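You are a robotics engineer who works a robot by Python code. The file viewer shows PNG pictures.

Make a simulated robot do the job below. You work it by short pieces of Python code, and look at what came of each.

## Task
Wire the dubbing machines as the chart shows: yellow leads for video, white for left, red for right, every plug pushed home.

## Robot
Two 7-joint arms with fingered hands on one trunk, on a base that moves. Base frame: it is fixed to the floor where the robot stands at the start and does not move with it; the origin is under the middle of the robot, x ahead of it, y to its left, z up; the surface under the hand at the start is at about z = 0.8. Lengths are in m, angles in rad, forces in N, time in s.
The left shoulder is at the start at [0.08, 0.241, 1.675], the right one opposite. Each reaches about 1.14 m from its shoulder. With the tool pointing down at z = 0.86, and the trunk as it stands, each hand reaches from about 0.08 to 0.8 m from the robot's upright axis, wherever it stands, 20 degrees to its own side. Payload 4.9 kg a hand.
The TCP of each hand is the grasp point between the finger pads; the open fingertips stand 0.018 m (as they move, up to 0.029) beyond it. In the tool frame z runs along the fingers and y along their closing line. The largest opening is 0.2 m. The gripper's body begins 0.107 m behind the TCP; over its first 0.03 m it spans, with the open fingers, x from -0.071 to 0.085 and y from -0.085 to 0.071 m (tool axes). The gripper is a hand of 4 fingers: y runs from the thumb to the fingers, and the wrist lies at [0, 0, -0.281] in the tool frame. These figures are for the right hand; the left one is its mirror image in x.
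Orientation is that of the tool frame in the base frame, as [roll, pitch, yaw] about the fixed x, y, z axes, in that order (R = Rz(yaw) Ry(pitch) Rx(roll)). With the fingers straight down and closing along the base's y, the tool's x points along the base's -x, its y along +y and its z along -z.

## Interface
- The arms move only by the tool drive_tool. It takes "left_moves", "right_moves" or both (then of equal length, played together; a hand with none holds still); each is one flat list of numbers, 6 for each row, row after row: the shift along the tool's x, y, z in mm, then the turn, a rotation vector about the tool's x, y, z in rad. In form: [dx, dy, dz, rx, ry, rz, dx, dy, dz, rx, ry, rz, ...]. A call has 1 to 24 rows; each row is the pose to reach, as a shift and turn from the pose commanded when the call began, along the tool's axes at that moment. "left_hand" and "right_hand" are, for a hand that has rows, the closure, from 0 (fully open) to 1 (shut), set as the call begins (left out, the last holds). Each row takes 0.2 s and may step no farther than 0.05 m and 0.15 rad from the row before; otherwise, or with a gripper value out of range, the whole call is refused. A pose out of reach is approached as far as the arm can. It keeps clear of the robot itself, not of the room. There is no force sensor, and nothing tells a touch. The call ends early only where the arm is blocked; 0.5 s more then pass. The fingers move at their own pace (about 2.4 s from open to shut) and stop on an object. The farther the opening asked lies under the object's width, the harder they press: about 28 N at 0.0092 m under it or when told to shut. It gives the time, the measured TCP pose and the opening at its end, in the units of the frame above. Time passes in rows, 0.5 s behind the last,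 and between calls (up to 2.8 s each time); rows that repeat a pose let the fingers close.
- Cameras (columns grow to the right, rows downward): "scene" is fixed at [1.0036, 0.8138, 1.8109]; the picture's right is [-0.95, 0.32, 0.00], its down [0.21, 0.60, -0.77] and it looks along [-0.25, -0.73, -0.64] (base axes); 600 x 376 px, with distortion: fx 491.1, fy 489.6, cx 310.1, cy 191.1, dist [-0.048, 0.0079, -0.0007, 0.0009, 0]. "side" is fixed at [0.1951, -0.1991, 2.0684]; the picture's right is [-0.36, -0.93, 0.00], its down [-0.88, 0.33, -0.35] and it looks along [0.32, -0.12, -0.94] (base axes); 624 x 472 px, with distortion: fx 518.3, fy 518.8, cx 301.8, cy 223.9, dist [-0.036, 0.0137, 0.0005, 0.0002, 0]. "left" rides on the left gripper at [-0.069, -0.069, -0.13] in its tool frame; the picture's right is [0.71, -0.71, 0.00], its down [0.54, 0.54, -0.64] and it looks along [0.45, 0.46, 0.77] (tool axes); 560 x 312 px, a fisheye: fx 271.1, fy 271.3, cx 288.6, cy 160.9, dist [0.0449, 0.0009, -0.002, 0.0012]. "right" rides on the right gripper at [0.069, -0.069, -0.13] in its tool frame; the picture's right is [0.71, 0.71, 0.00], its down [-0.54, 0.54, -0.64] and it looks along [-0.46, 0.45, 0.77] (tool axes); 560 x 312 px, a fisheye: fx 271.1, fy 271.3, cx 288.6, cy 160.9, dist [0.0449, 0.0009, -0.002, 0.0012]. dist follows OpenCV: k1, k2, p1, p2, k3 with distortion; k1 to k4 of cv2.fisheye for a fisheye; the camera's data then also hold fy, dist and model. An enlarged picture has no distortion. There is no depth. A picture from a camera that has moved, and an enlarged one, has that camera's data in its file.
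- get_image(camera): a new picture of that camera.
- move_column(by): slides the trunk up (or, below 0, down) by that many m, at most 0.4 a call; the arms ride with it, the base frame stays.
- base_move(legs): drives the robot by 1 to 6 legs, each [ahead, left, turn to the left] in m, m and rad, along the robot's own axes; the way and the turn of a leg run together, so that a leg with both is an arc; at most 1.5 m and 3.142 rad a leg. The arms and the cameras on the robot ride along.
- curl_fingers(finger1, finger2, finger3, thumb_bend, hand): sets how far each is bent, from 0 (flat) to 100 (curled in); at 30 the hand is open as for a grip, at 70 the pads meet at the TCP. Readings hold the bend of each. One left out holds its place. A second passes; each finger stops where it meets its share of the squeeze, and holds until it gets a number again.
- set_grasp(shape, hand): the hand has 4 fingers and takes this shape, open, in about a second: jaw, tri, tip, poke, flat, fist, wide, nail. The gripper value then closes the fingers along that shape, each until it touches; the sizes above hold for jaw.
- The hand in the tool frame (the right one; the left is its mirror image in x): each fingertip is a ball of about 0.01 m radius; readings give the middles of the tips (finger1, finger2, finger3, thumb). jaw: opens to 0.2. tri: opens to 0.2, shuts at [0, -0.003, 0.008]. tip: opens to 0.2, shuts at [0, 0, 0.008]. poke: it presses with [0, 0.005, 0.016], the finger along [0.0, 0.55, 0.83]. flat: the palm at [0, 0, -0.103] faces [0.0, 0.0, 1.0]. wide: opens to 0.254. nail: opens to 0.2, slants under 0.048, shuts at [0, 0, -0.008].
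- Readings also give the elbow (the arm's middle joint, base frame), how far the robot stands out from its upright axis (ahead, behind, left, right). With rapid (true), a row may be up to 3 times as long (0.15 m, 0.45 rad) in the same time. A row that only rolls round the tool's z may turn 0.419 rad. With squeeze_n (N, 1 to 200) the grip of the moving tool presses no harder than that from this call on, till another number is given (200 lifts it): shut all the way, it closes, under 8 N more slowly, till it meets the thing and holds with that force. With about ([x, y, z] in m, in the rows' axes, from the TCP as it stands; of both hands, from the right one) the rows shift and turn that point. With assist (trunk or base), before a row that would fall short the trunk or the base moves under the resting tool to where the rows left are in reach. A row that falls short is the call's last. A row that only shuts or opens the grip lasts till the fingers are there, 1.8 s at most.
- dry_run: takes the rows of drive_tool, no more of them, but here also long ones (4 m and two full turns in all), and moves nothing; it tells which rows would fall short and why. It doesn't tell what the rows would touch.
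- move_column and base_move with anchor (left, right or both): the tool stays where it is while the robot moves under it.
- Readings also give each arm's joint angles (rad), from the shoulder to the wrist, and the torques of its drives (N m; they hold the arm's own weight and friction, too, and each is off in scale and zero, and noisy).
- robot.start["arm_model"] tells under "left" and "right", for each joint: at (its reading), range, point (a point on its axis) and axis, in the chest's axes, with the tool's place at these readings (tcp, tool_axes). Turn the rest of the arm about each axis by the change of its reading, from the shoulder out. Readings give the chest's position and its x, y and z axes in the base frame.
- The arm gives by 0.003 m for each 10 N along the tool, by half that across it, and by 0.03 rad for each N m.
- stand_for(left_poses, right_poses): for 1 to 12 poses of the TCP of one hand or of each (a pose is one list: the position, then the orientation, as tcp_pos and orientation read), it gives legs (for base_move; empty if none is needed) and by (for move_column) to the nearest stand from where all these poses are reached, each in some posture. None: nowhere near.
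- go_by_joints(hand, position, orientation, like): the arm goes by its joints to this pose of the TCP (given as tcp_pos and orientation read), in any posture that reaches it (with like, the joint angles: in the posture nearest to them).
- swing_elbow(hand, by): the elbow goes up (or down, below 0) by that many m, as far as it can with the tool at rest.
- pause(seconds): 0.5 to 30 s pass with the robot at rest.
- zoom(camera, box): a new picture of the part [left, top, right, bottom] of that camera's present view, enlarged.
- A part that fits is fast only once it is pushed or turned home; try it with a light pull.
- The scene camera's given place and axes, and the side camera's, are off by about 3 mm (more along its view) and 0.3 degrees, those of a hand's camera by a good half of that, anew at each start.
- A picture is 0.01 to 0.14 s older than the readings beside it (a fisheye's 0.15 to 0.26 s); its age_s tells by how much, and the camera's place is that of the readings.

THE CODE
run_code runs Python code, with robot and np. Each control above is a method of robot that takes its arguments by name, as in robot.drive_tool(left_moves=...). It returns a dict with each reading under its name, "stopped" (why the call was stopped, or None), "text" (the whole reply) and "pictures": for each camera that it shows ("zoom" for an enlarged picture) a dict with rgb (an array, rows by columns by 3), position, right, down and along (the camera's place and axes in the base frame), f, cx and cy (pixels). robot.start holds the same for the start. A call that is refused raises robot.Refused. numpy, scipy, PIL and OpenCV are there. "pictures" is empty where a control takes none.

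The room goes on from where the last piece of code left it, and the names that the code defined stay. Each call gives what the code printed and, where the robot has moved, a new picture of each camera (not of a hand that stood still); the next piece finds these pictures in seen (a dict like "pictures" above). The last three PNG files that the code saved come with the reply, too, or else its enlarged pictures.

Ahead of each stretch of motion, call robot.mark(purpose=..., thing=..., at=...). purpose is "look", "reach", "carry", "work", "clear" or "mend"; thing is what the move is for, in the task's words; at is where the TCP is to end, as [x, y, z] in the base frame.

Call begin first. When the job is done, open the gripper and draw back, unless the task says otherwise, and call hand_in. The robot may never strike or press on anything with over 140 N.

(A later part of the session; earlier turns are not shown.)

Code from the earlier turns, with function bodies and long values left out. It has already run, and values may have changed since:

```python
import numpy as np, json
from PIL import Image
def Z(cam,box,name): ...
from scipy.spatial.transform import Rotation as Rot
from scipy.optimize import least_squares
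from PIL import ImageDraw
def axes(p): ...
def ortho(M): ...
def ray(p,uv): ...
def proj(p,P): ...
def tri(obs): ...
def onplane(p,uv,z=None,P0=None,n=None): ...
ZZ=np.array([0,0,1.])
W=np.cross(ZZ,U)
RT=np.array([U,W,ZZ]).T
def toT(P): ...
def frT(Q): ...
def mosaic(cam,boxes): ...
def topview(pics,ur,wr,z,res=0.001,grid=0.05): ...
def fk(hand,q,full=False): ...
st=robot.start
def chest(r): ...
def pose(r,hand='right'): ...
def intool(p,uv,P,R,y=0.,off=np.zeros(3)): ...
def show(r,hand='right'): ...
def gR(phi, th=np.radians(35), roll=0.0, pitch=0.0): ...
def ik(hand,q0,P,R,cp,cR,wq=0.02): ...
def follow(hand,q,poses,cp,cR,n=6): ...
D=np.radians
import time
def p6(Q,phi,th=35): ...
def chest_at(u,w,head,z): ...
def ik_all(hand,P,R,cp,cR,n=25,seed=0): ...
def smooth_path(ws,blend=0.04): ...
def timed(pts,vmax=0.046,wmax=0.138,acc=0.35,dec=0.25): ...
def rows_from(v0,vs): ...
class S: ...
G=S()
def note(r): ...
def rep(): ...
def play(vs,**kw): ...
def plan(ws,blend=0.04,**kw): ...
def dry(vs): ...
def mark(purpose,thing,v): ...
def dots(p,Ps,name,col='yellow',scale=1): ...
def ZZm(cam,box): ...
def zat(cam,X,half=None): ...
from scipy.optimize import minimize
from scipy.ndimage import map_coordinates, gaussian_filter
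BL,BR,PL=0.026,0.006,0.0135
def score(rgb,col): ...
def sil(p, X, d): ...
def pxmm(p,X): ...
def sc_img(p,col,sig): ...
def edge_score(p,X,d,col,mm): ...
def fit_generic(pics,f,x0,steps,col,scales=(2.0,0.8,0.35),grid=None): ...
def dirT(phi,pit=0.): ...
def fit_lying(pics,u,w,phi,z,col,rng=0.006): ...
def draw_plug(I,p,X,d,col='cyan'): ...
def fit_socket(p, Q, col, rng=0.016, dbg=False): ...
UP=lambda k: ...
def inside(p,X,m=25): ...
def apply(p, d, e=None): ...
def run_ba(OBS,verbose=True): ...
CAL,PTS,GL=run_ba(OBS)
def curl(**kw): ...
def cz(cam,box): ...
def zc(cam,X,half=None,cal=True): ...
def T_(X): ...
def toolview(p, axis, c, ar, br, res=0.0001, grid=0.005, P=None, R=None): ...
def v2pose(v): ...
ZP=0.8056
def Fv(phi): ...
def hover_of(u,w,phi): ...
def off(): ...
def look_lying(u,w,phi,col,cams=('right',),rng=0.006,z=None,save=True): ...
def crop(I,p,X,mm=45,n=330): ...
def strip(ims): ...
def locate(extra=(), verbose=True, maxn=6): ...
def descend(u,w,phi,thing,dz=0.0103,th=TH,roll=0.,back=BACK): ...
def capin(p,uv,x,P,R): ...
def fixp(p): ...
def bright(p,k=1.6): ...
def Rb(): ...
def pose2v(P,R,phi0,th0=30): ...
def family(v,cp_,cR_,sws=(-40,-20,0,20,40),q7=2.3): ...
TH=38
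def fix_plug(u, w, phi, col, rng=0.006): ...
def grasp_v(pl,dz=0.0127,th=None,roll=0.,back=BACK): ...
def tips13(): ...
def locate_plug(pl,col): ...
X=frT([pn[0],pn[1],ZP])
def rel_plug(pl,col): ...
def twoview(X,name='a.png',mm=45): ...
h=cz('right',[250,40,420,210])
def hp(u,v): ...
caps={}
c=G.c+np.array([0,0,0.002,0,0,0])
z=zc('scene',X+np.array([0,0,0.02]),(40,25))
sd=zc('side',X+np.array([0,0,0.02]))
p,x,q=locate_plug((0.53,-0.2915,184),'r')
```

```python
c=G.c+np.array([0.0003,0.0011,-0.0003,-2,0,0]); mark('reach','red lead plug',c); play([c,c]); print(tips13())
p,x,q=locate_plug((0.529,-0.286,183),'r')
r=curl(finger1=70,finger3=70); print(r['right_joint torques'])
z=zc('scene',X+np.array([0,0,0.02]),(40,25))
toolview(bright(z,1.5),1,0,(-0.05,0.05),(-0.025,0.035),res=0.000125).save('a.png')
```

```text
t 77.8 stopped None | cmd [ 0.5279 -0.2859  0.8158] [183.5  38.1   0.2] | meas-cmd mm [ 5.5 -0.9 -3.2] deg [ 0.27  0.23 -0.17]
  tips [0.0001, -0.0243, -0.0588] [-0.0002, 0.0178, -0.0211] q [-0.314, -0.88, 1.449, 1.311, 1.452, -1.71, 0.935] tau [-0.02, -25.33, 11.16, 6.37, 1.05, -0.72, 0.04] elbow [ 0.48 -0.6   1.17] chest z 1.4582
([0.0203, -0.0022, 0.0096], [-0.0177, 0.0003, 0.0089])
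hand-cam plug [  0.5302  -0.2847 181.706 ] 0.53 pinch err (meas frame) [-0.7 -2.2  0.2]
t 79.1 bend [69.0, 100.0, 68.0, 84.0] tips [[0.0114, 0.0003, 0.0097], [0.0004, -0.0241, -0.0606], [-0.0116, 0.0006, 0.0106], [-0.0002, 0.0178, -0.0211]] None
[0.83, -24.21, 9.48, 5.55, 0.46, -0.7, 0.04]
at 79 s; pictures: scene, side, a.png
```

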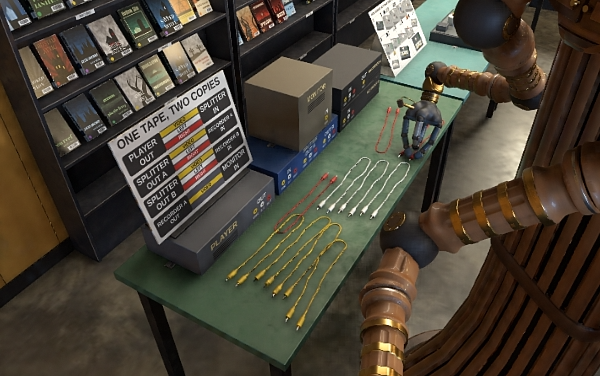

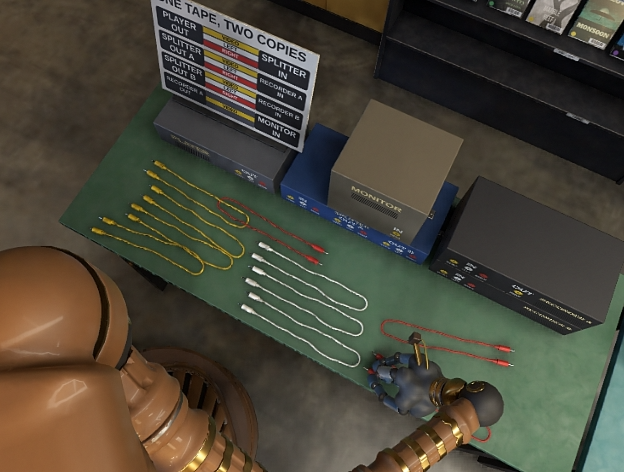

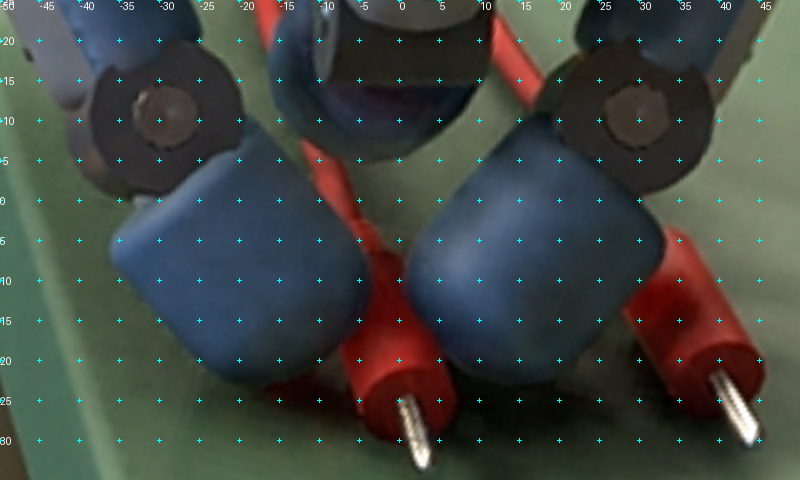

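```python
r=curl(finger1=75,finger3=75); print(r['right_joint torques'])
z=zc('scene',X+np.array([0,0,0.02]),(40,25))
I1=toolview(bright(z,1.5),1,0,(-0.04,0.04),(-0.02,0.04),res=0.00016)
mark('carry','red lead plug',G.c+np.array([0,0,0.012,0,0,0]))
c=G.c.copy(); play([c+np.array([0,0,d,0,0,0]) for d in (0.002,0.007,0.012,0.012)]); print(tips13())
z=zc('scene',X+np.array([0,0,0.02]),(40,25))
I2=toolview(bright(z,1.5),1,0,(-0.04,0.04),(-0.02,0.04),res=0.00016)
strip([I1,I2]).save('a.png')
```

```text
t 80.0 bend [69.0, 100.0, 69.0, 85.0] tips [[0.0116, -0.0017, 0.0091], [-0.0003, -0.0228, -0.0597], [-0.0119, 0.0005, 0.0084], [0.0005, 0.0175, -0.0197]] None
[0.51, -24.8, 10.48, 5.67, 0.64, -0.48, 0.07]
t 81.3 stopped None | cmd [ 0.5279 -0.2859  0.8278] [183.5  38.1   0.2] | meas-cmd mm [ 4.1 -1.4 -2.9] deg [ 0.27  0.23 -0.17]
  tips [0.001, -0.0251, -0.0593] [-0.0004, 0.0175, -0.0212] q [-0.304, -0.888, 1.452, 1.344, 1.459, -1.724, 0.956] tau [0.07, -24.7, 11.5, 6.09, 1.15, -0.75, 0.04] elbow [ 0.48 -0.6   1.17] chest z 1.4582
([0.0082, 0.0001, 0.0071], [-0.0071, 0.001, 0.0063])
at 81 s; pictures: scene, right, side, a.png
```

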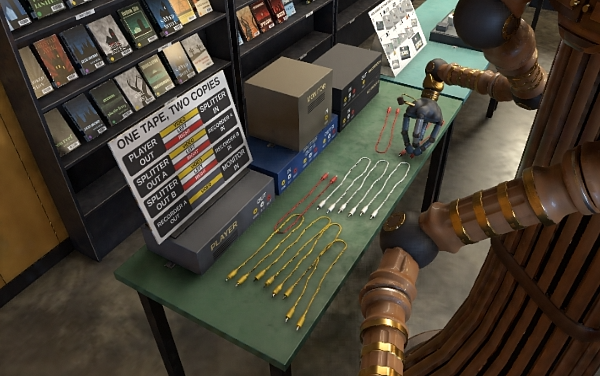

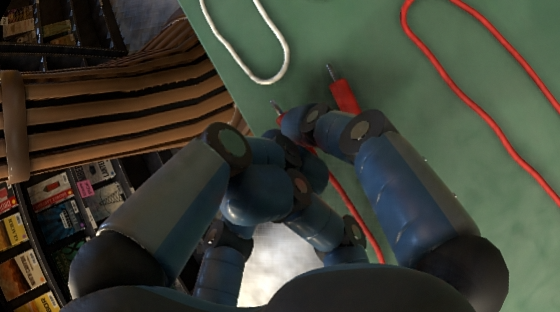

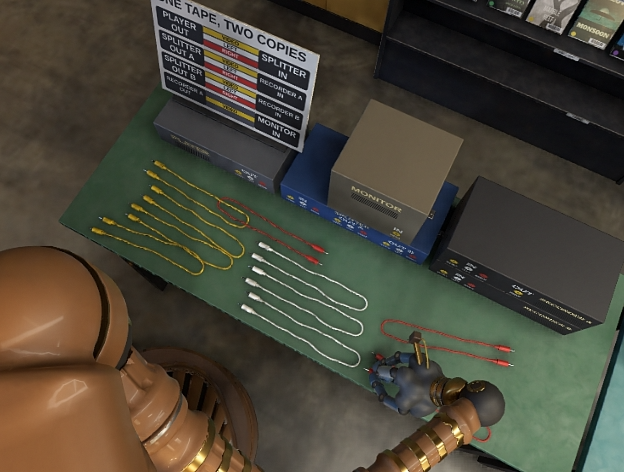

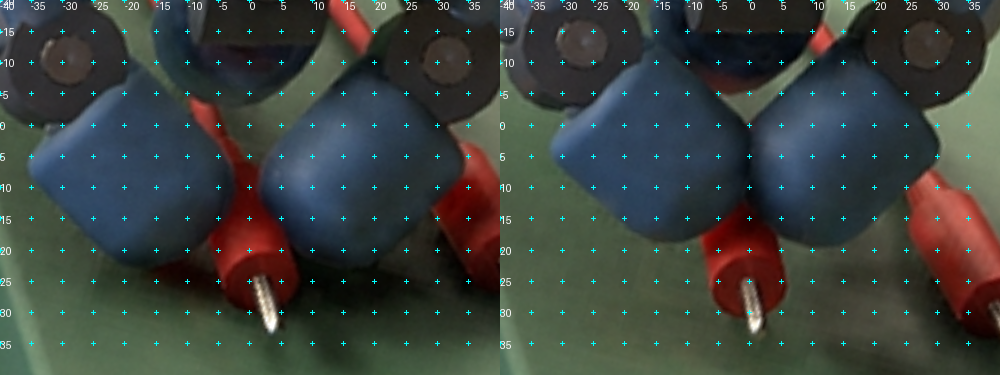

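```python
z=zc('scene',X+np.array([0,0,0.02]),(40,25)); sd=zc('side',X+np.array([0,0,0.02])); h=zc('right',X+np.array([0,0,0.012]))
Image.fromarray(bright(z,1.3)['rgb']).resize((1200,754),Image.LANCZOS).crop((300,150,900,600)).save('b.png');Image.fromarray(bright(sd,1.3)['rgb']).save('c.png');Image.fromarray(bright(h,1.3)['rgb']).save('a.png')
```

```text
at 81 s; pictures: b.png, c.png, a.png
```

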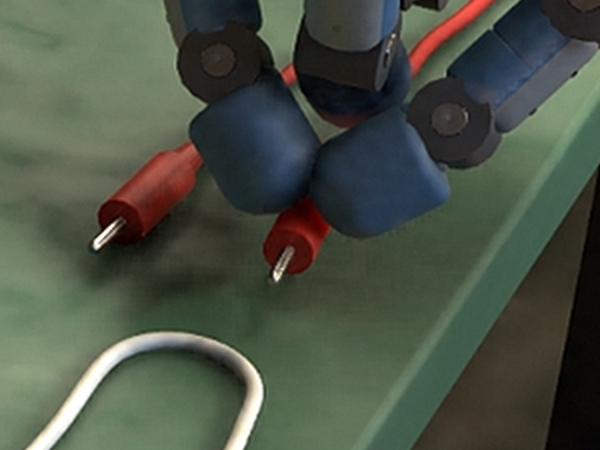

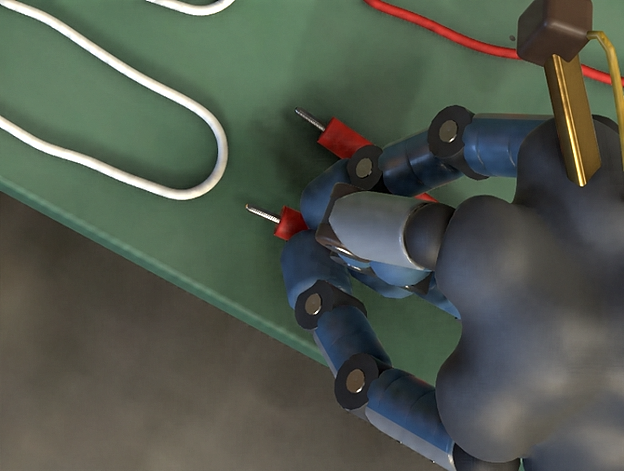

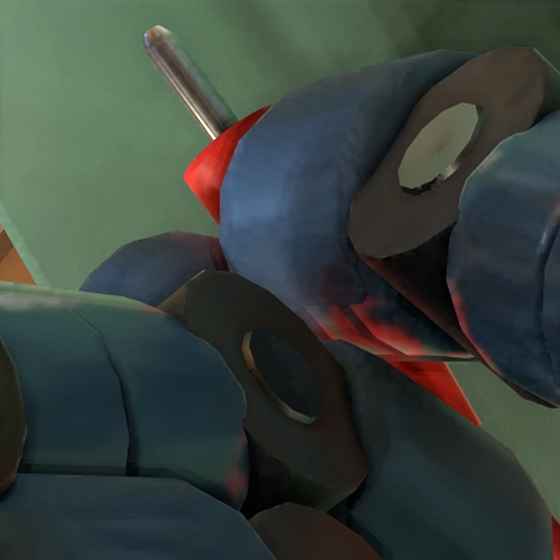

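```python
def hq(u,v): return hp(u+300,v+150)
for nm,a,b in [('f1DIP',hq(219,62),(364,167)),('f3DIP',hq(449,120),(313,304)),('pinN',hq(274,279),(246,206)),('pinbase',hq(288,252),(280,222))]:
    X_,e=tri([(z,a),(sd,b)]);caps[nm]=X_
    print(nm,'T',toT(X_),'tool',np.round(G.R.T@(X_-G.P)*1000,1),e)
print(G.m)
```

```text
f1DIP T [ 0.5357 -0.2606  0.8458] tool [ 26.3  -8.9 -11.8] [0.17, 0.17]
f3DIP T [ 0.5396 -0.3153  0.8461] tool [-28.5  -8.8 -12.2] [0.08, 0.08]
pinN T [ 0.5037 -0.2909  0.815 ] tool [ -1.8 -16.3  33.5] [0.03, 0.03]
pinbase T [ 0.5182 -0.2895  0.8129] tool [-1.3 -3.6 26.1] [0.4, 0.4]
[  0.5321  -0.2873   0.8248 183.8175  38.3075   0.0573]
at 81 s; pictures: none, as the robot has not moved
```

```python
r=robot.pause(seconds=1.5); note(r); print(r['right_bend'],r['right_fingertips'])
z=zc('scene',X+np.array([0,0,0.02]),(40,25))
toolview(bright(z,1.5),1,0,(-0.04,0.04),(-0.02,0.05),res=0.00016).save('a.png')
```

```text
[71.0, 100.0, 71.0, 84.0] [[0.0082, 0.0001, 0.0071], [0.001, -0.0251, -0.0593], [-0.0071, 0.001, 0.0063], [-0.0004, 0.0175, -0.0212]]
at 83 s; pictures: scene, side, a.png
```

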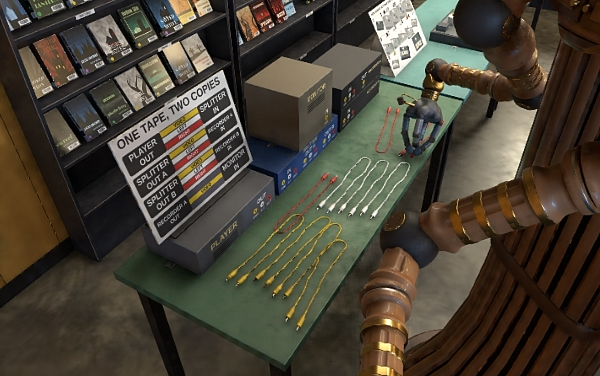

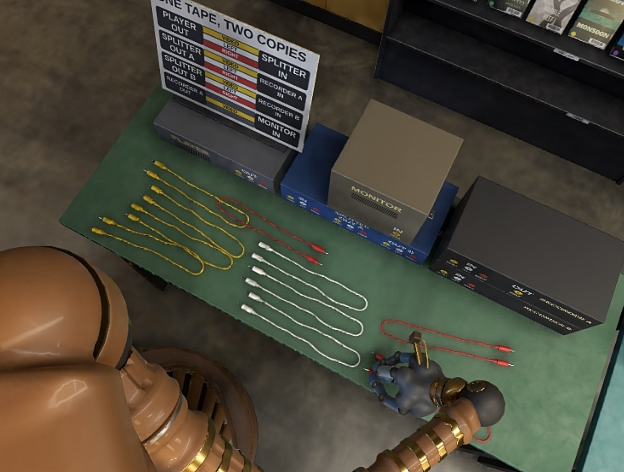

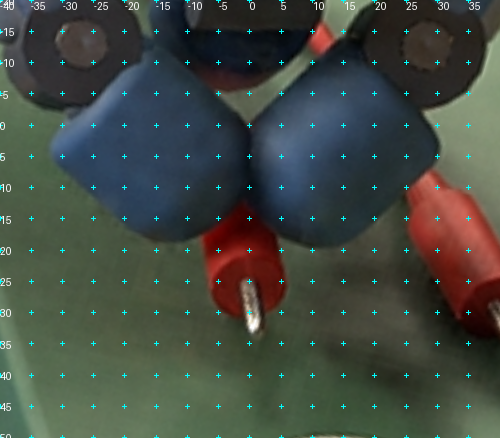

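```python
mark('mend','red lead plug',G.c-np.array([0,0,0.006,0,0,0]))
c=G.c.copy(); play([c+np.array([0,0,d,0,0,0]) for d in (-0.003,-0.006)])
r=curl(finger1=66.5,finger3=66.5,thumb_bend=81,finger2=100)
for i in range(2):
    r=robot.pause(seconds=0.6); note(r); print(r['clock'],r['right_bend'],r['right_fingertips'])
z=zc('scene',X+np.array([0,0,0.02]),(40,25))
toolview(bright(z,1.5),1,0,(-0.05,0.05),(-0.025,0.045),res=0.00014).save('a.png')
p,x,q=locate_plug((0.530,-0.2865,184),'r')
```

```text
t 83.6 stopped None | cmd [ 0.5279 -0.2859  0.8218] [183.5  38.1   0.2] | meas-cmd mm [ 5.  -2.3 -2.6] deg [ 0.27  0.23 -0.17]
  tips [0.001, -0.0251, -0.0593] [-0.0004, 0.0175, -0.0212] q [-0.307, -0.883, 1.45, 1.33, 1.456, -1.717, 0.946] tau [0.02, -25.42, 11.48, 6.49, 1.11, -0.61, 0.1] elbow [ 0.48 -0.6   1.17] chest z 1.4582
t 84.8 bend [66.0, 100.0, 66.0, 82.0] tips [[0.0183, 0.0007, 0.008], [-0.0001, -0.0252, -0.0586], [-0.0205, 0.0002, 0.0079], [-0.0002, 0.0113, -0.0114]] None
85.4 [66.0, 100.0, 66.0, 82.0] [[0.0183, 0.0007, 0.008], [-0.0001, -0.0252, -0.0586], [-0.0205, 0.0002, 0.0079], [0.0004, 0.0135, -0.0149]]
86.0 [66.0, 100.0, 66.0, 81.0] [[0.0183, 0.0007, 0.008], [-0.0001, -0.0252, -0.0586], [-0.0205, 0.0002, 0.0079], [0.0007, 0.0136, -0.013]]
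hand-cam plug [  0.5299  -0.2864 184.3496] 0.49 pinch err (meas frame) [-0.9 -1.9  7. ]
at 86 s; pictures: scene, right, side, a.png
```

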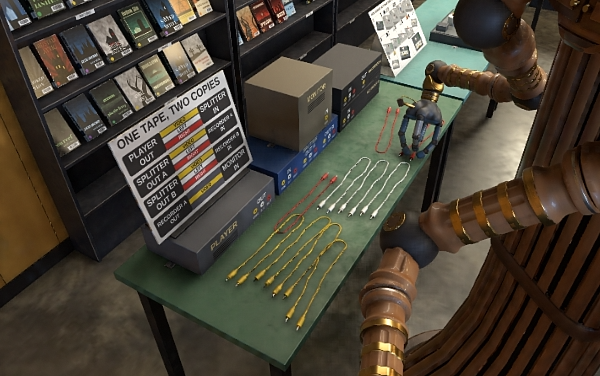

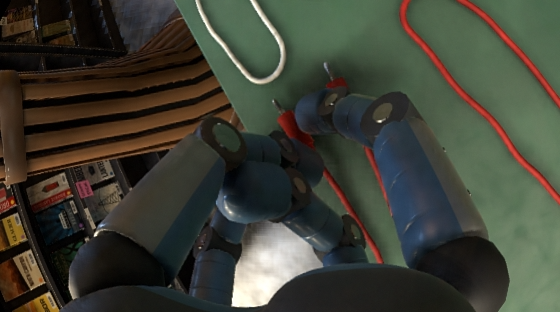

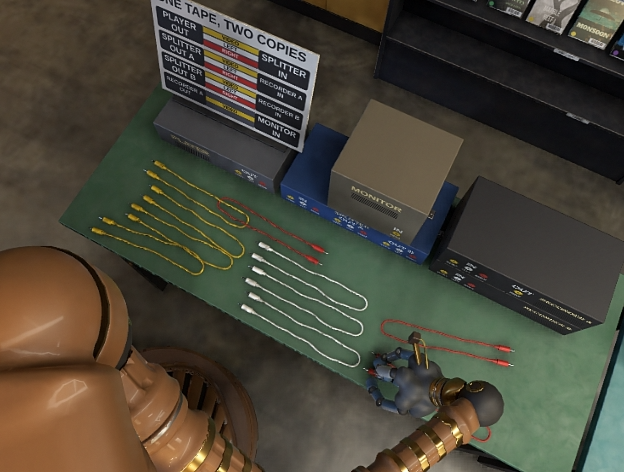

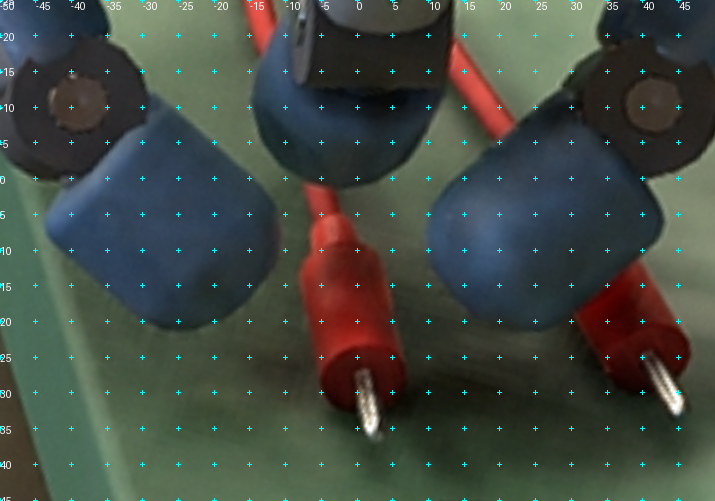

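```python
mark('reach','red lead plug',G.c-np.array([0,0,0.0065,0,0,0]))
c=G.c+np.array([0.0008,0.0015,-0.0063,0,0,0]); play([(G.c+c)/2+np.array([0.0004,0.0007,0,0,0,0]),c,c]); print(tips13())
p,x,q=locate_plug((0.530,-0.2865,184),'r')
def front(X=None):
    z=zc('scene',G.P+G.R[:,2]*0.01,(40,25)); return toolview(bright(z,1.5),1,0,(-0.035,0.035),(-0.015,0.045),res=0.00018)
I0=front()
r=curl(finger1=69.5,finger3=69.5); print(r['right_joint torques'])
I1=front()
c=G.c.copy(); play([c+np.array([0,0,d,0,0,0]) for d in (0.002,0.005,0.007,0.007)]); print(tips13())
strip([I0,I1,front()]).save('a.png')
```

```text
t 86.8 stopped None | cmd [ 0.5287 -0.2844  0.8155] [183.5  38.1   0.2] | meas-cmd mm [ 4.6  0.  -2. ] deg [ 0.39  0.29 -0.17]
  tips [-0.0001, -0.0252, -0.0586] [-0.0006, 0.0137, -0.016] q [-0.319, -0.88, 1.45, 1.311, 1.452, -1.71, 0.937] tau [0.3, -25.21, 11.27, 6.13, 0.97, -0.52, 0.08] elbow [ 0.48 -0.6   1.17] chest z 1.4582
([0.0183, 0.0007, 0.008], [-0.0205, 0.0002, 0.0079])
hand-cam plug [  0.5293  -0.2877 184.7803] 0.55 pinch err (meas frame) [0.  3.  1.1]
t 88.2 bend [69.0, 100.0, 68.0, 81.0] tips [[0.0123, -0.0018, 0.0074], [-0.0001, -0.0252, -0.0586], [-0.0118, 0.0, 0.0088], [-0.0006, 0.0137, -0.016]] None
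[-0.35, -24.17, 10.54, 5.98, 1.02, -0.3, 0.05]
t 89.5 stopped None | cmd [ 0.5287 -0.2844  0.8225] [183.5  38.1   0.2] | meas-cmd mm [ 3.9  0.2 -2.4] deg [ 0.27  0.23 -0.17]
  tips [-0.0001, -0.0252, -0.0586] [-0.0006, 0.0137, -0.016] q [-0.314, -0.885, 1.454, 1.326, 1.457, -1.719, 0.948] tau [0.22, -25.37, 11.23, 6.18, 1.14, -0.74, 0.05] elbow [ 0.48 -0.6   1.17] chest z 1.4582
([0.0119, -0.0001, 0.0087], [-0.0122, -0.0002, 0.0078])
at 89 s; pictures: scene, side, a.png
```

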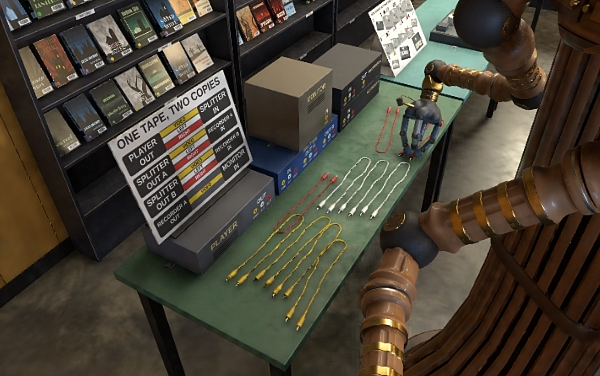

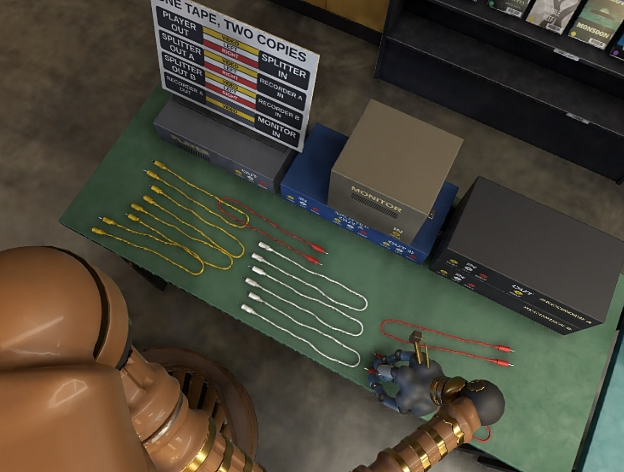

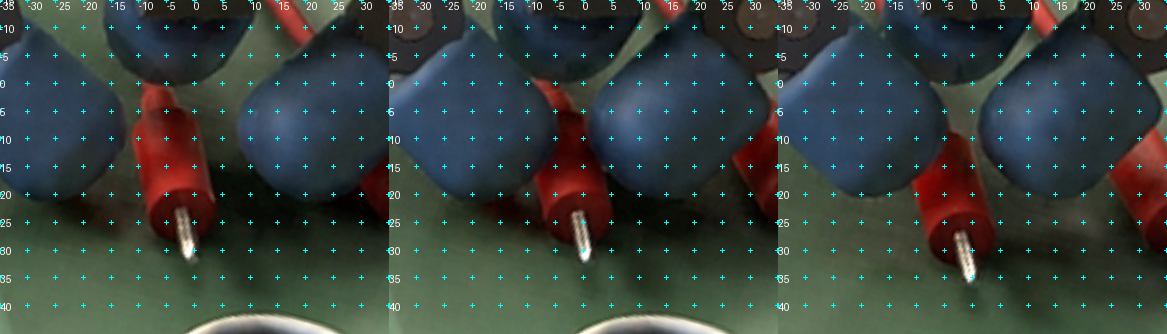

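```python
r=curl(finger1=65.5,finger3=65.5)
p,x,q=locate_plug((0.5293,-0.2868,184.5),'r')
e=grasp_v(x)-G.m
c=G.c+np.array([0,np.clip(e[1],-0.002,0.002)*0.6,-0.0075,0,0,0]); play([(G.c+c)/2,c,c]); print(tips13())
p,x,q=locate_plug((0.5293,-0.2868,184.5),'r')
front().save('a.png')
```

```text
t 90.7 bend [65.0, 100.0, 65.0, 82.0] tips [[0.0223, -0.0003, 0.0072], [-0.0001, -0.0252, -0.0586], [-0.0231, 0.0001, 0.0082], [-0.0003, 0.014, -0.0136]] None
hand-cam plug [  0.5316  -0.2862 182.7749] 0.6 pinch err (meas frame) [-2.9  1.8  7.6]
t 91.8 stopped None | cmd [ 0.5287 -0.2855  0.815 ] [183.5  38.1   0.2] | meas-cmd mm [ 4.3 -1.9 -1.2] deg [ 0.27  0.23 -0.17]
  tips [0.0003, -0.0247, -0.0582] [0.0004, 0.0118, -0.0111] q [-0.314, -0.88, 1.45, 1.314, 1.452, -1.71, 0.937] tau [0.25, -24.82, 11.15, 6.18, 1.04, -0.51, 0.1] elbow [ 0.48 -0.6   1.17] chest z 1.4582
([0.0222, -0.0011, 0.007], [-0.0231, 0.0001, 0.0082])
hand-cam plug [  0.531   -0.2847 182.6898] 0.51 pinch err (meas frame) [-2.  -2.8  1.4]
at 92 s; pictures: scene, right, side, a.png
```

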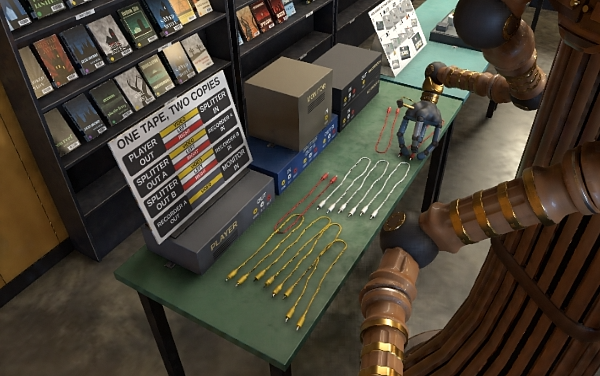

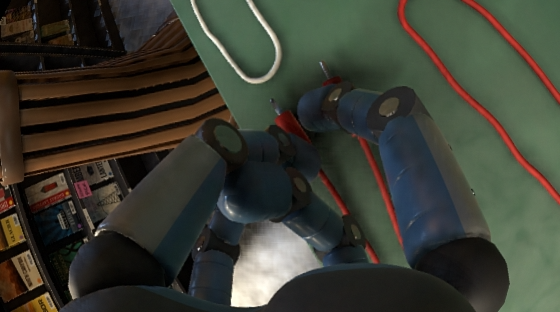

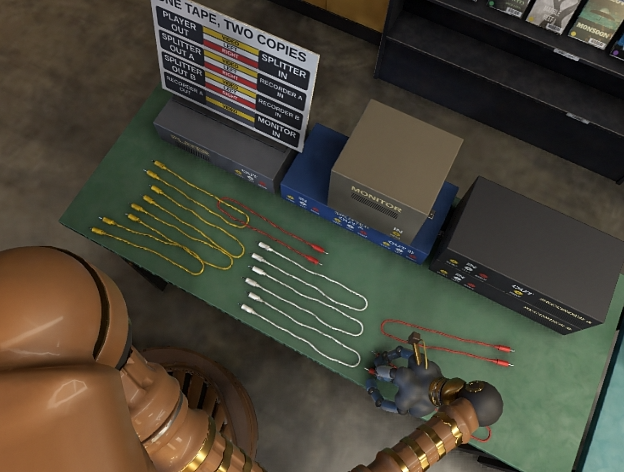

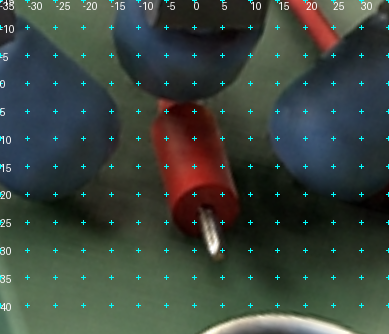

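```python
ims=[]
for i in range(5):
    p=zc('right',frT([0.531,-0.2855,ZP]));x,q=fit_lying([p],0.531,-0.2855,183,ZP,'r',0.004)
    print(p['age_s'],np.round(x,4),round(q,2),np.round(G.R.T@(p['position']-G.P)*1000,1))
    if i<2: ims.append(draw_plug(Image.fromarray(bright(p,1.3)['rgb']),p,frT([x[0],x[1],ZP]),dirT(x[2])))
strip(ims).save('a.png')
print(fix_plug(0.531,-0.2865,183,'r'))
z=zc('scene',X+np.array([0,0,0.02]),(40,25)); sd=zc('side',X+np.array([0,0,0.02]))
Image.fromarray(bright(z,1.3)['rgb']).resize((1200,754),Image.LANCZOS).crop((300,0,1000,520)).save('b.png');Image.fromarray(bright(sd,1.3)['rgb']).save('c.png')
```

```text
0.192 [  0.5311  -0.2847 182.6389] 0.51 [  69.6  -67.4 -128.6]
0.192 [  0.5311  -0.2847 182.6656] 0.52 [  69.6  -67.4 -128.6]
0.192 [  0.5311  -0.2847 182.6293] 0.52 [  69.6  -67.4 -128.6]
0.192 [  0.5311  -0.2847 182.6239] 0.53 [  69.6  -67.4 -128.6]
0.192 [  0.5311  -0.2847 182.6424] 0.51 [  69.6  -67.4 -128.6]
plug [([0.5316, -0.2867, 183.0389], np.float64(0.33)), ([0.5322, -0.2864, 182.9226], np.float64(0.31))]
None
at 92 s; pictures: a.png, b.png, c.png
```

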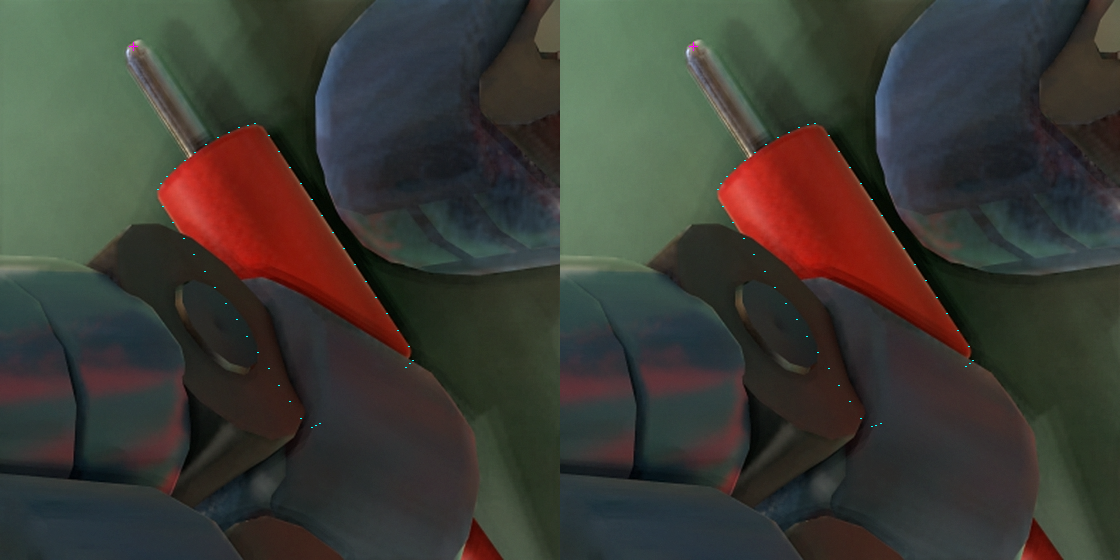

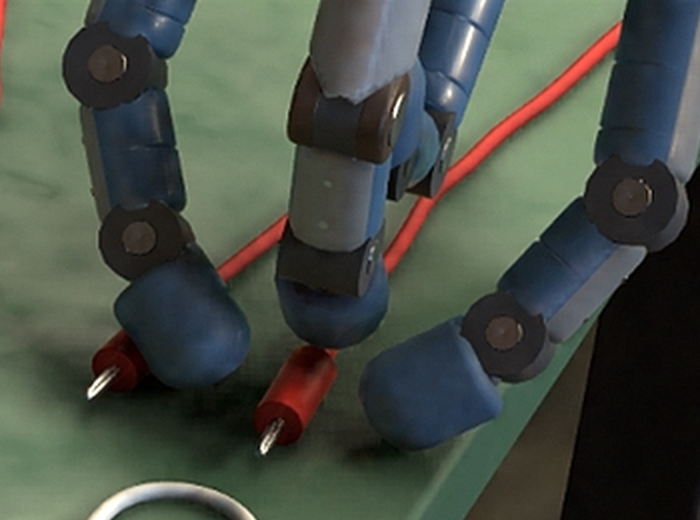

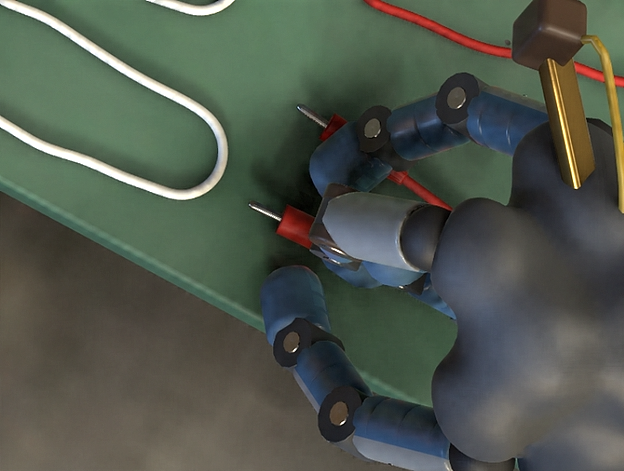

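```python
def hq(u,v): return hp(u+300,v)
for nm,a,b in [('f1PIP',hq(107,63),(457,99)),('f1DIP',hq(139,238),(373,129)),('f3PIP',hq(632,197),(339,413)),('f3DIP',hq(503,331),(292,342)),('pinN',hq(261,454),(250,205))]:
    X_,e=tri([(z,a),(sd,b)]);caps[nm]=X_
    print(nm,'T',toT(X_),'tool',np.round(G.R.T@(X_-G.P)*1000,1),e)
print(G.m, G.r['pictures'].keys())
raw=robot.get_image(camera='right')['pictures']['right']
print(np.round(G.R.T@(raw['position']-G.P)*1000,2)); print(axes(raw)@G.R)
P0,R0=pose(st); p0=st['pictures']['right']; print(np.round(R0.T@(p0['position']-P0)*1000,2)); print(axes(p0)@R0)
P0,R0=pose(st,'left'); p0=st['pictures']['left']; print(np.round(R0.T@(p0['position']-P0)*1000,2)); print(axes(p0)@R0)
Image.new('RGB',(8,8)).save('a.png')
```

```text
f1PIP T [ 0.5548 -0.2234  0.8636] tool [ 62.3 -10.6 -47.2] [0.29, 0.29]
f1DIP T [ 0.5338 -0.2436  0.8336] tool [43.6 -9.6 -9.9] [0.25, 0.25]
f3PIP T [ 0.5628 -0.3478  0.8637] tool [-62.3 -10.9 -47.1] [0.04, 0.04]
f3DIP T [ 0.5395 -0.3302  0.8344] tool [-43.2 -10.  -10.4] [0.17, 0.17]
pinN T [ 0.5055 -0.2885  0.8058] tool [  0.7 -16.7  31.4] [0.14, 0.14]
[  0.5331  -0.2873   0.8137 183.8175  38.3075   0.0573] dict_keys([])
[  69.64  -67.92 -128.8 ]
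[[ 0.7073  0.7069 -0.0015]
 [-0.5421  0.5409 -0.6431]
 [-0.4538  0.4557  0.7657]]
[  69.1   -69.35 -131.07]
[[ 0.707   0.7072  0.0005]
 [-0.5409  0.5411 -0.6438]
 [-0.4556  0.4548  0.7651]]
[ -68.27  -69.85 -129.49]
[[ 0.7094 -0.7048  0.0036]
 [ 0.5417  0.542  -0.6424]
 [ 0.4508  0.4578  0.7663]]
at 92 s; pictures: a.png
```

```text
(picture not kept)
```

```python
t40=D(40);s2_=np.sqrt(.5)
A_NOM=np.array([[s2_,s2_,0],[-np.cos(t40)*s2_,np.cos(t40)*s2_,-np.sin(t40)],[-np.sin(t40)*s2_,np.sin(t40)*s2_,np.cos(t40)]])
C_NOM=np.array([0.069,-0.069,-0.1297])
G.camC=C_NOM+A_NOM.T@CAL['right'][:3]; G.camA=(A_NOM.T@Rot.from_rotvec(CAL['right'][3:]).as_matrix()).T
def setpose(p,P=None,R=None):
    P=G.P if P is None else P;R=G.R if R is None else R
    q={k:v for k,v in p.items() if isinstance(k,str) and k!='k'}
    q['position']=P+R@G.camC;q['right'],q['down'],q['along']=G.camA@R.T; return q
def cal(cam,p): return setpose(p) if cam=='right' else apply(p,CAL[cam])
def cz(cam,box): return cal(cam,ZZm(cam,box))
BASE={c:robot.start['pictures'][c] for c in('scene','side','right')}
def zc(cam,X,half=None):
    base=cal(cam,BASE[cam]);u,v=proj(base,X)[0]; h,w=base['rgb'].shape[:2]
    hw,hh={'scene':(50,31.3),'side':(52,39.3),'right':(40,40)}[cam] if half is None else half
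    u=min(max(u,hw),w-hw);v=min(max(v,hh),h-hh)
    return cz(cam,[u-hw,v-hh,u+hw,v+hh])
h=cz('right',[260,40,420,200]); dots(bright(h,1.3),[caps[k] for k in('f1PIP','f1DIP','pinN')],'a.png')
print(proj(h,[caps[k] for k in('f1PIP','f1DIP','pinN')]))
```

```text
[[424.9446 264.9803]
 [248.5254 226.1427]
 [ 40.0891 246.3283]]
at 92 s; pictures: a.png
```

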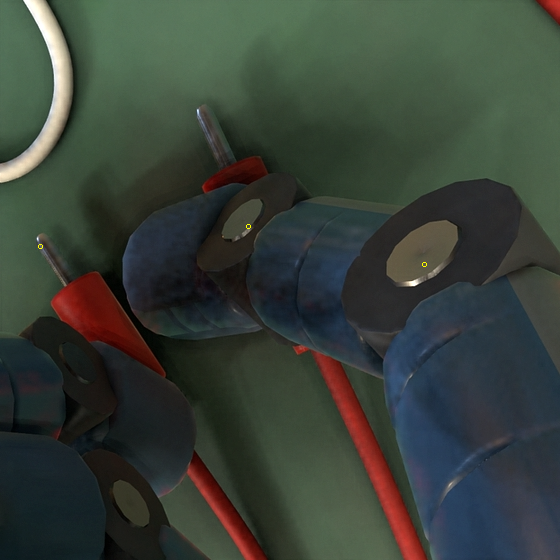

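```python
G.camC=G.camC+np.array([-0.0008,0,0])
c=G.c+np.array([0.003,0.0005,-0.0005,0,0,0]); play([c])
r=curl(finger1=100,finger3=100); print(r['right_joint torques'])
I1=front()
mark('carry','red lead plug',G.c+np.array([0,0,0.012,0,0,0]))
c=G.c.copy(); play([c+np.array([0,0,d,0,0,0]) for d in (0.001,0.003,0.006,0.010,0.012)]); print(tips13(),G.r['right_bend'])
strip([I1,front()]).save('a.png')
```

```text
t 92.7 stopped None | cmd [ 0.5317 -0.285   0.8145] [183.5  38.1   0.2] | meas-cmd mm [ 3.3 -1.9 -1.4] deg [ 0.27  0.29 -0.28]
  tips [0.0003, -0.0247, -0.0582] [-0.0009, 0.0145, -0.0154] q [-0.323, -0.88, 1.454, 1.3, 1.454, -1.71, 0.929] tau [1.07, -25.62, 10.45, 5.89, 0.55, -0.46, 0.13] elbow [ 0.48 -0.6   1.17] chest z 1.4582
t 94.3 bend [70.0, 100.0, 74.0, 81.0] tips [[0.0136, -0.0007, 0.0041], [0.0003, -0.0247, -0.0582], [-0.0052, 0.0004, -0.0013], [-0.0002, 0.0147, -0.0156]] None
[0.19, -25.19, 10.82, 5.64, 0.83, -0.44, 0.03]
t 95.7 stopped None | cmd [ 0.5317 -0.285   0.8265] [183.5  38.1   0.2] | meas-cmd mm [ 5.4 -0.3 -1.3] deg [ 0.27  0.23 -0.17]
  tips [0.0003, -0.0247, -0.0582] [0.0001, 0.0158, -0.0159] q [-0.316, -0.89, 1.459, 1.325, 1.461, -1.723, 0.948] tau [0.08, -25.19, 11.23, 6.04, 1.21, -0.72, 0.01] elbow [ 0.48 -0.6   1.18] chest z 1.4582
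([0.0134, -0.0002, 0.0027], [-0.0049, 0.0007, -0.0008]) [70.0, 100.0, 74.0, 81.0]
at 96 s; pictures: scene, right, side, a.png
```

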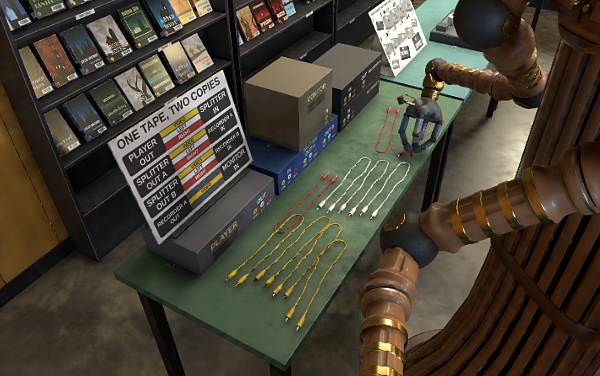

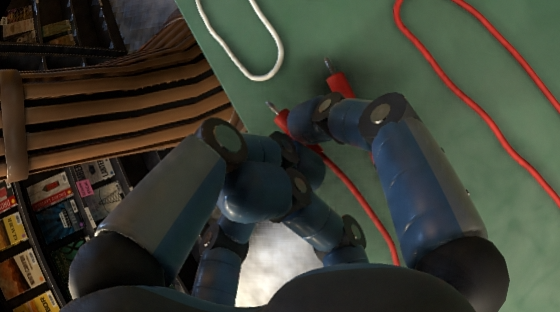

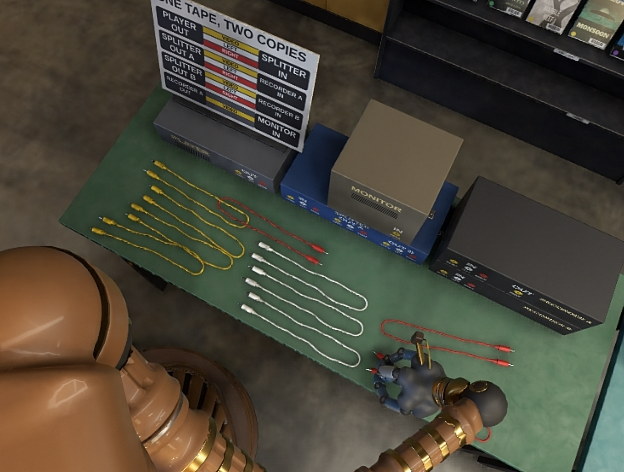

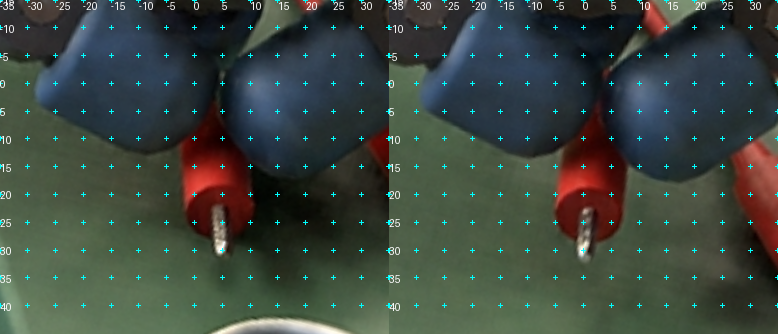

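```python
PR=0.0016
def pin_sil(p,X,d):
    o=np.array(p['position']);v=X-o;v=v-d*(v@d);v/=np.linalg.norm(v);s=np.cross(d,v)
    B=X+d*BL/2; pts=[];ax=[]
    vd=(X-o)/np.linalg.norm(X-o); c=vd@d
    t0=0.001+(max(0,c)/np.sqrt(1-c*c+1e-6))*BR*0.9   # hidden behind the rim when seen from the rear
    t0=min(t0,0.008)
    for sg in(1,-1):
        for t in np.linspace(t0,PL-0.0025,9): pts.append(B+d*t+sg*s*PR);ax.append(B+d*t)
    e=d-vd*c;e/=np.linalg.norm(e);Cc=B+d*(PL-PR+0.0002)
    for a in D(np.array([-40,-20,0,0,20,40.])): pts.append(Cc+(e*np.cos(a)+s*np.sin(a))*PR*0.95);ax.append(Cc)
    uv=proj(p,np.array(pts+ax));n=len(pts);N=uv[:n]-uv[n:];N/=np.linalg.norm(N,axis=1)[:,None]
    return uv[:n],N
def chroma(p,sig):
    key=('ch',round(sig,1))
    if key not in p:
        a=gaussian_filter(p['rgb'].astype(np.float32),(sig,sig,0)); p[key]=a
    return p[key]
def samp(a,uv): return np.stack([map_coordinates(a[...,i],[uv[:,1],uv[:,0]],order=1,mode='nearest') for i in range(3)],1)
def pin_score(p,X,d,mm):
    k=max(p.setdefault('k',pxmm(p,X))*mm,0.9);a=chroma(p,k*0.5);uv,N=pin_sil(p,X,d)
    i_,o_,o2=samp(a,uv-N*k),samp(a,uv+N*k),samp(a,uv+N*k*2.6)
    def dist(x,y):
        sx,sy=x.sum(1,keepdims=True)+30,y.sum(1,keepdims=True)+30
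        return np.abs(x/sx-y/sy).sum(1)*5+np.abs(np.log(sx/sy))[:,0]*0.7
    return (np.tanh(dist(i_,o_))-np.tanh(dist(o_,o2))).mean()
def fit_held(pics,X0,d0,col,rng=0.003,scales=(1.2,0.6,0.35),wb=1.0,wp=0.7,prior=None):
    # x: shift of the body's front (3) and two tilts
    a=np.cross(d0,ZZ);a/=np.linalg.norm(a);b=np.cross(a,d0)
    def f(x):
        d=d0+a*x[3]*0.06+b*x[4]*0.06;d=d/np.linalg.norm(d)
        return X0+d0*BL/2+(d0*x[0]+a*x[1]+b*x[2])*0.001-d*BL/2,d
    for p in pics:p.pop('k',None)
    def E(x,mm):
        X,d=f(x); e=-sum(wb*edge_score(p,X,d,col,mm)+wp*pin_score(p,X,d,min(mm,0.8)) for p in pics)/len(pics)
        return e+(prior(X,d) if prior else 0)
    g=np.arange(-rng,rng+1e-9,0.0015)*1000
    cands=sorted([np.array([i,j,k,0,0]) for i in g for j in g for k in g],key=lambda x:E(x,scales[0]))[:3]
    best=None
    for x in cands:
        for mm in scales:
            s=minimize(lambda y:E(y,mm),x,method='Nelder-Mead',options=dict(initial_simplex=x+np.vstack([np.zeros(5),np.eye(5)*mm]),xatol=0.03,fatol=2e-4,maxiter=400));x=s.x
        if best is None or s.fun<best[0]: best=(s.fun,x)
    X,d=f(best[1]); return X,d,[(round(edge_score(p,X,d,col,scales[-1]),2),round(pin_score(p,X,d,scales[-1]),2)) for p in pics]
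def draw_held(p,X,d,mm=30,n=360,k=1.3):
    Cc=X+d*0.016;u,v=proj(p,Cc)[0];h=pxmm(p,Cc)*mm*0.75;box=[int(u-h),int(v-h),int(u-h)+int(2*h),int(v-h)+int(2*h)];s=n/int(2*h)
    I=Image.fromarray(bright(p,k)['rgb']).crop(box).resize((n,n),Image.LANCZOS);dr=ImageDraw.Draw(I)
    for uv,c in((sil(p,X,d)[0],'cyan'),(pin_sil(p,X,d)[0],'magenta')):
        for a,b in uv: a=(a-box[0]+.5)*s-.5;b=(b-box[1]+.5)*s-.5;dr.rectangle([a-.5,b-.5,a+.5,b+.5],fill=c)
    return I
def angs(d): t=d@RT; return np.round([np.degrees(np.arctan2(t[1],t[0]))%360,np.degrees(np.arcsin(t[2]))],1)
X0=frT([0.532,-0.285,0.818]);d0=dirT(190)
pics=[zc('scene',X0),zc('side',X0)]
t0=time.time();Xh,dh,q=fit_held(pics,X0,d0,'r',rng=0.0045);print(time.time()-t0,toT(Xh),angs(dh),q)
print('tool',np.round(G.R.T@(Xh-G.P)*1000,1),G.R.T@dh)
strip([draw_held(p,Xh,dh) for p in pics+[zc('right',Xh+dh*0.013)]]).save('a.png')
```

```text
7.812094449996948 [ 0.5342 -0.2834  0.8174] [196.    2.4] [(np.float32(0.29), np.float32(0.51)), (np.float32(0.23), np.float32(0.3))]
tool [ 2.1  2.6 15.8] [-0.2101 -0.7925  0.5725]
at 96 s; pictures: a.png
```

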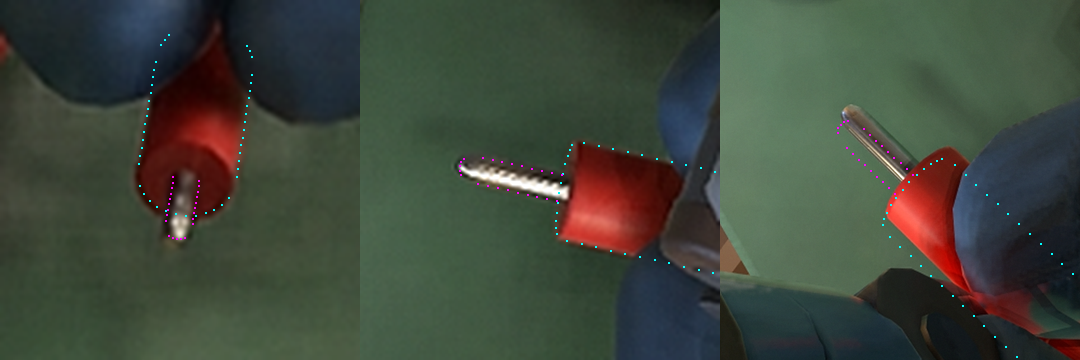

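```python
G.Xt=G.R.T@(Xh-G.P); G.dt=G.R.T@dh
def v_for(k,gap,roll=0.,du=0.,dz=0.,phi0=90):
    # hand pose that puts the pin's tip 'gap' before socket k (negative: inside)
    def f(a): return v2pose(np.r_[0,0,0,a,roll])[1]@G.dt-W
    a=least_squares(f,[phi0,TH]).x; P0,R=v2pose(np.r_[0,0,0,a,roll])
    tip=toT(P0+R@(G.Xt+G.dt*(BL/2+PL)))
    return np.r_[PTS[k]+np.array([du,-gap,dz])-tip,a,roll]
offc=np.r_[(G.m-G.c)[:3],0,0,0]*0+np.array([0.0048,-0.001,-0.0015,0.2,0.2,-0.2])
pre=v_for('SB_R',0.009); print(pre)
ws=[G.c+np.array([0,0.01,0.05,-8,0,0]),pre-offc+np.array([0,-0.05,0.025,8,0,0]),pre-offc]
vs=plan(ws,blend=0.06,vmax=0.035,wmax=0.12,dec=0.15); o=dry(vs)
if 'every row' in o['text']:
    mark('carry','red lead plug to splitter OUT B right',pre); play(vs); print(tips13())
Image.fromarray(zc('right',frT(PTS['SB_R']),(60,60))['rgb']).save('a.png')
```

```text
[ 0.493  -0.0333  0.8434 77.8696 35.8409  0.    ]
21 rows: every row is in reach
right fingertips at the last pose, as now bent (base frame): [[0.404, -0.559, 0.848], [0.408, -0.54, 0.912], [0.418, -0.548, 0.85], [0.404, -0.533, 0.854]]
t 100.4 stopped None | cmd [ 0.4882 -0.0323  0.8449] [77.7 35.6  0.2] | meas-cmd mm [ 3.7 -2.1 -1.9] deg [ 0.09 -0.03 -0.2 ]
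  tips [-0.0002, -0.0241, -0.0594] [-0.0002, 0.015, -0.0151] q [0.264, -0.194, 1.218, 1.887, 0.415, -1.234, 2.761] tau [0.51, -0.3, 3.36, 12.93, 0.42, 1.32, 0.08] elbow [ 0.23 -0.54  1.02] chest z 1.4596
([0.0098, 0.0, 0.0011], [-0.0049, 0.0007, -0.0008])
at 100 s; pictures: scene, right, side, a.png
```

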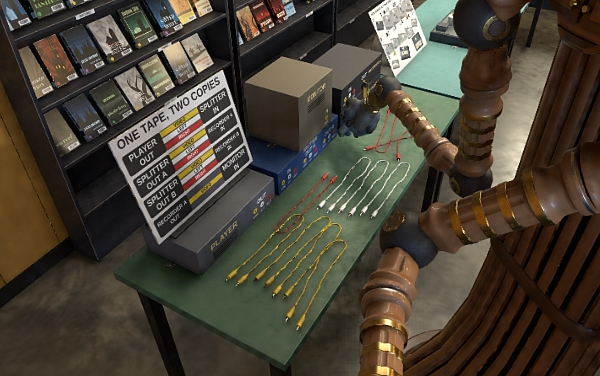

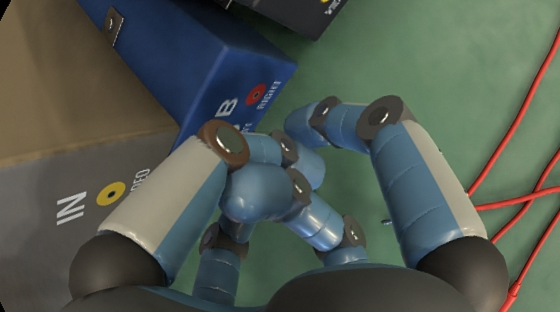

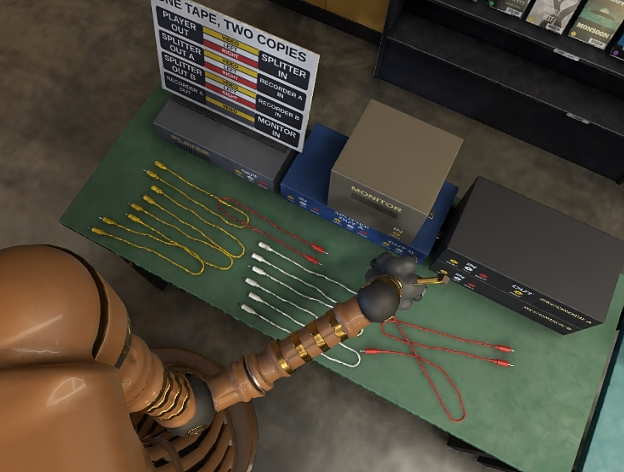

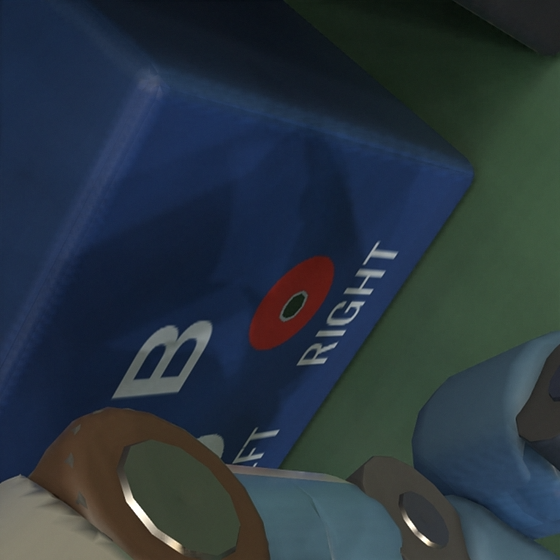

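```python
def top(ur,wr,cam='side',res=0.0006,z=ZP):
    base=cal(cam,BASE[cam]); C=proj(base,frT(np.array([[u,w,z] for u in ur for w in wr])))
    lo=np.maximum(C.min(0),0);hi=np.minimum(C.max(0),base['rgb'].shape[1::-1]); W_,H_=(156,118) if cam=='side' else (150,94)
    mx=np.array(base['rgb'].shape[1::-1])-[W_,H_]
    boxes=[[min(x,mx[0]),min(y,mx[1])] for x in np.arange(lo[0],hi[0],W_-6) for y in np.arange(lo[1],hi[1],H_-6)]
    return topview([cz(cam,[x,y,x+W_,y+H_]) for x,y in boxes],ur,wr,z,res=res)
top((0.35,0.9),(-0.34,0.02),'side',0.0008).save('a.png'); top((0.35,0.9),(-0.34,0.02),'scene',0.0008).save('b.png')
```

```text
at 100 s; pictures: a.png, b.png
```

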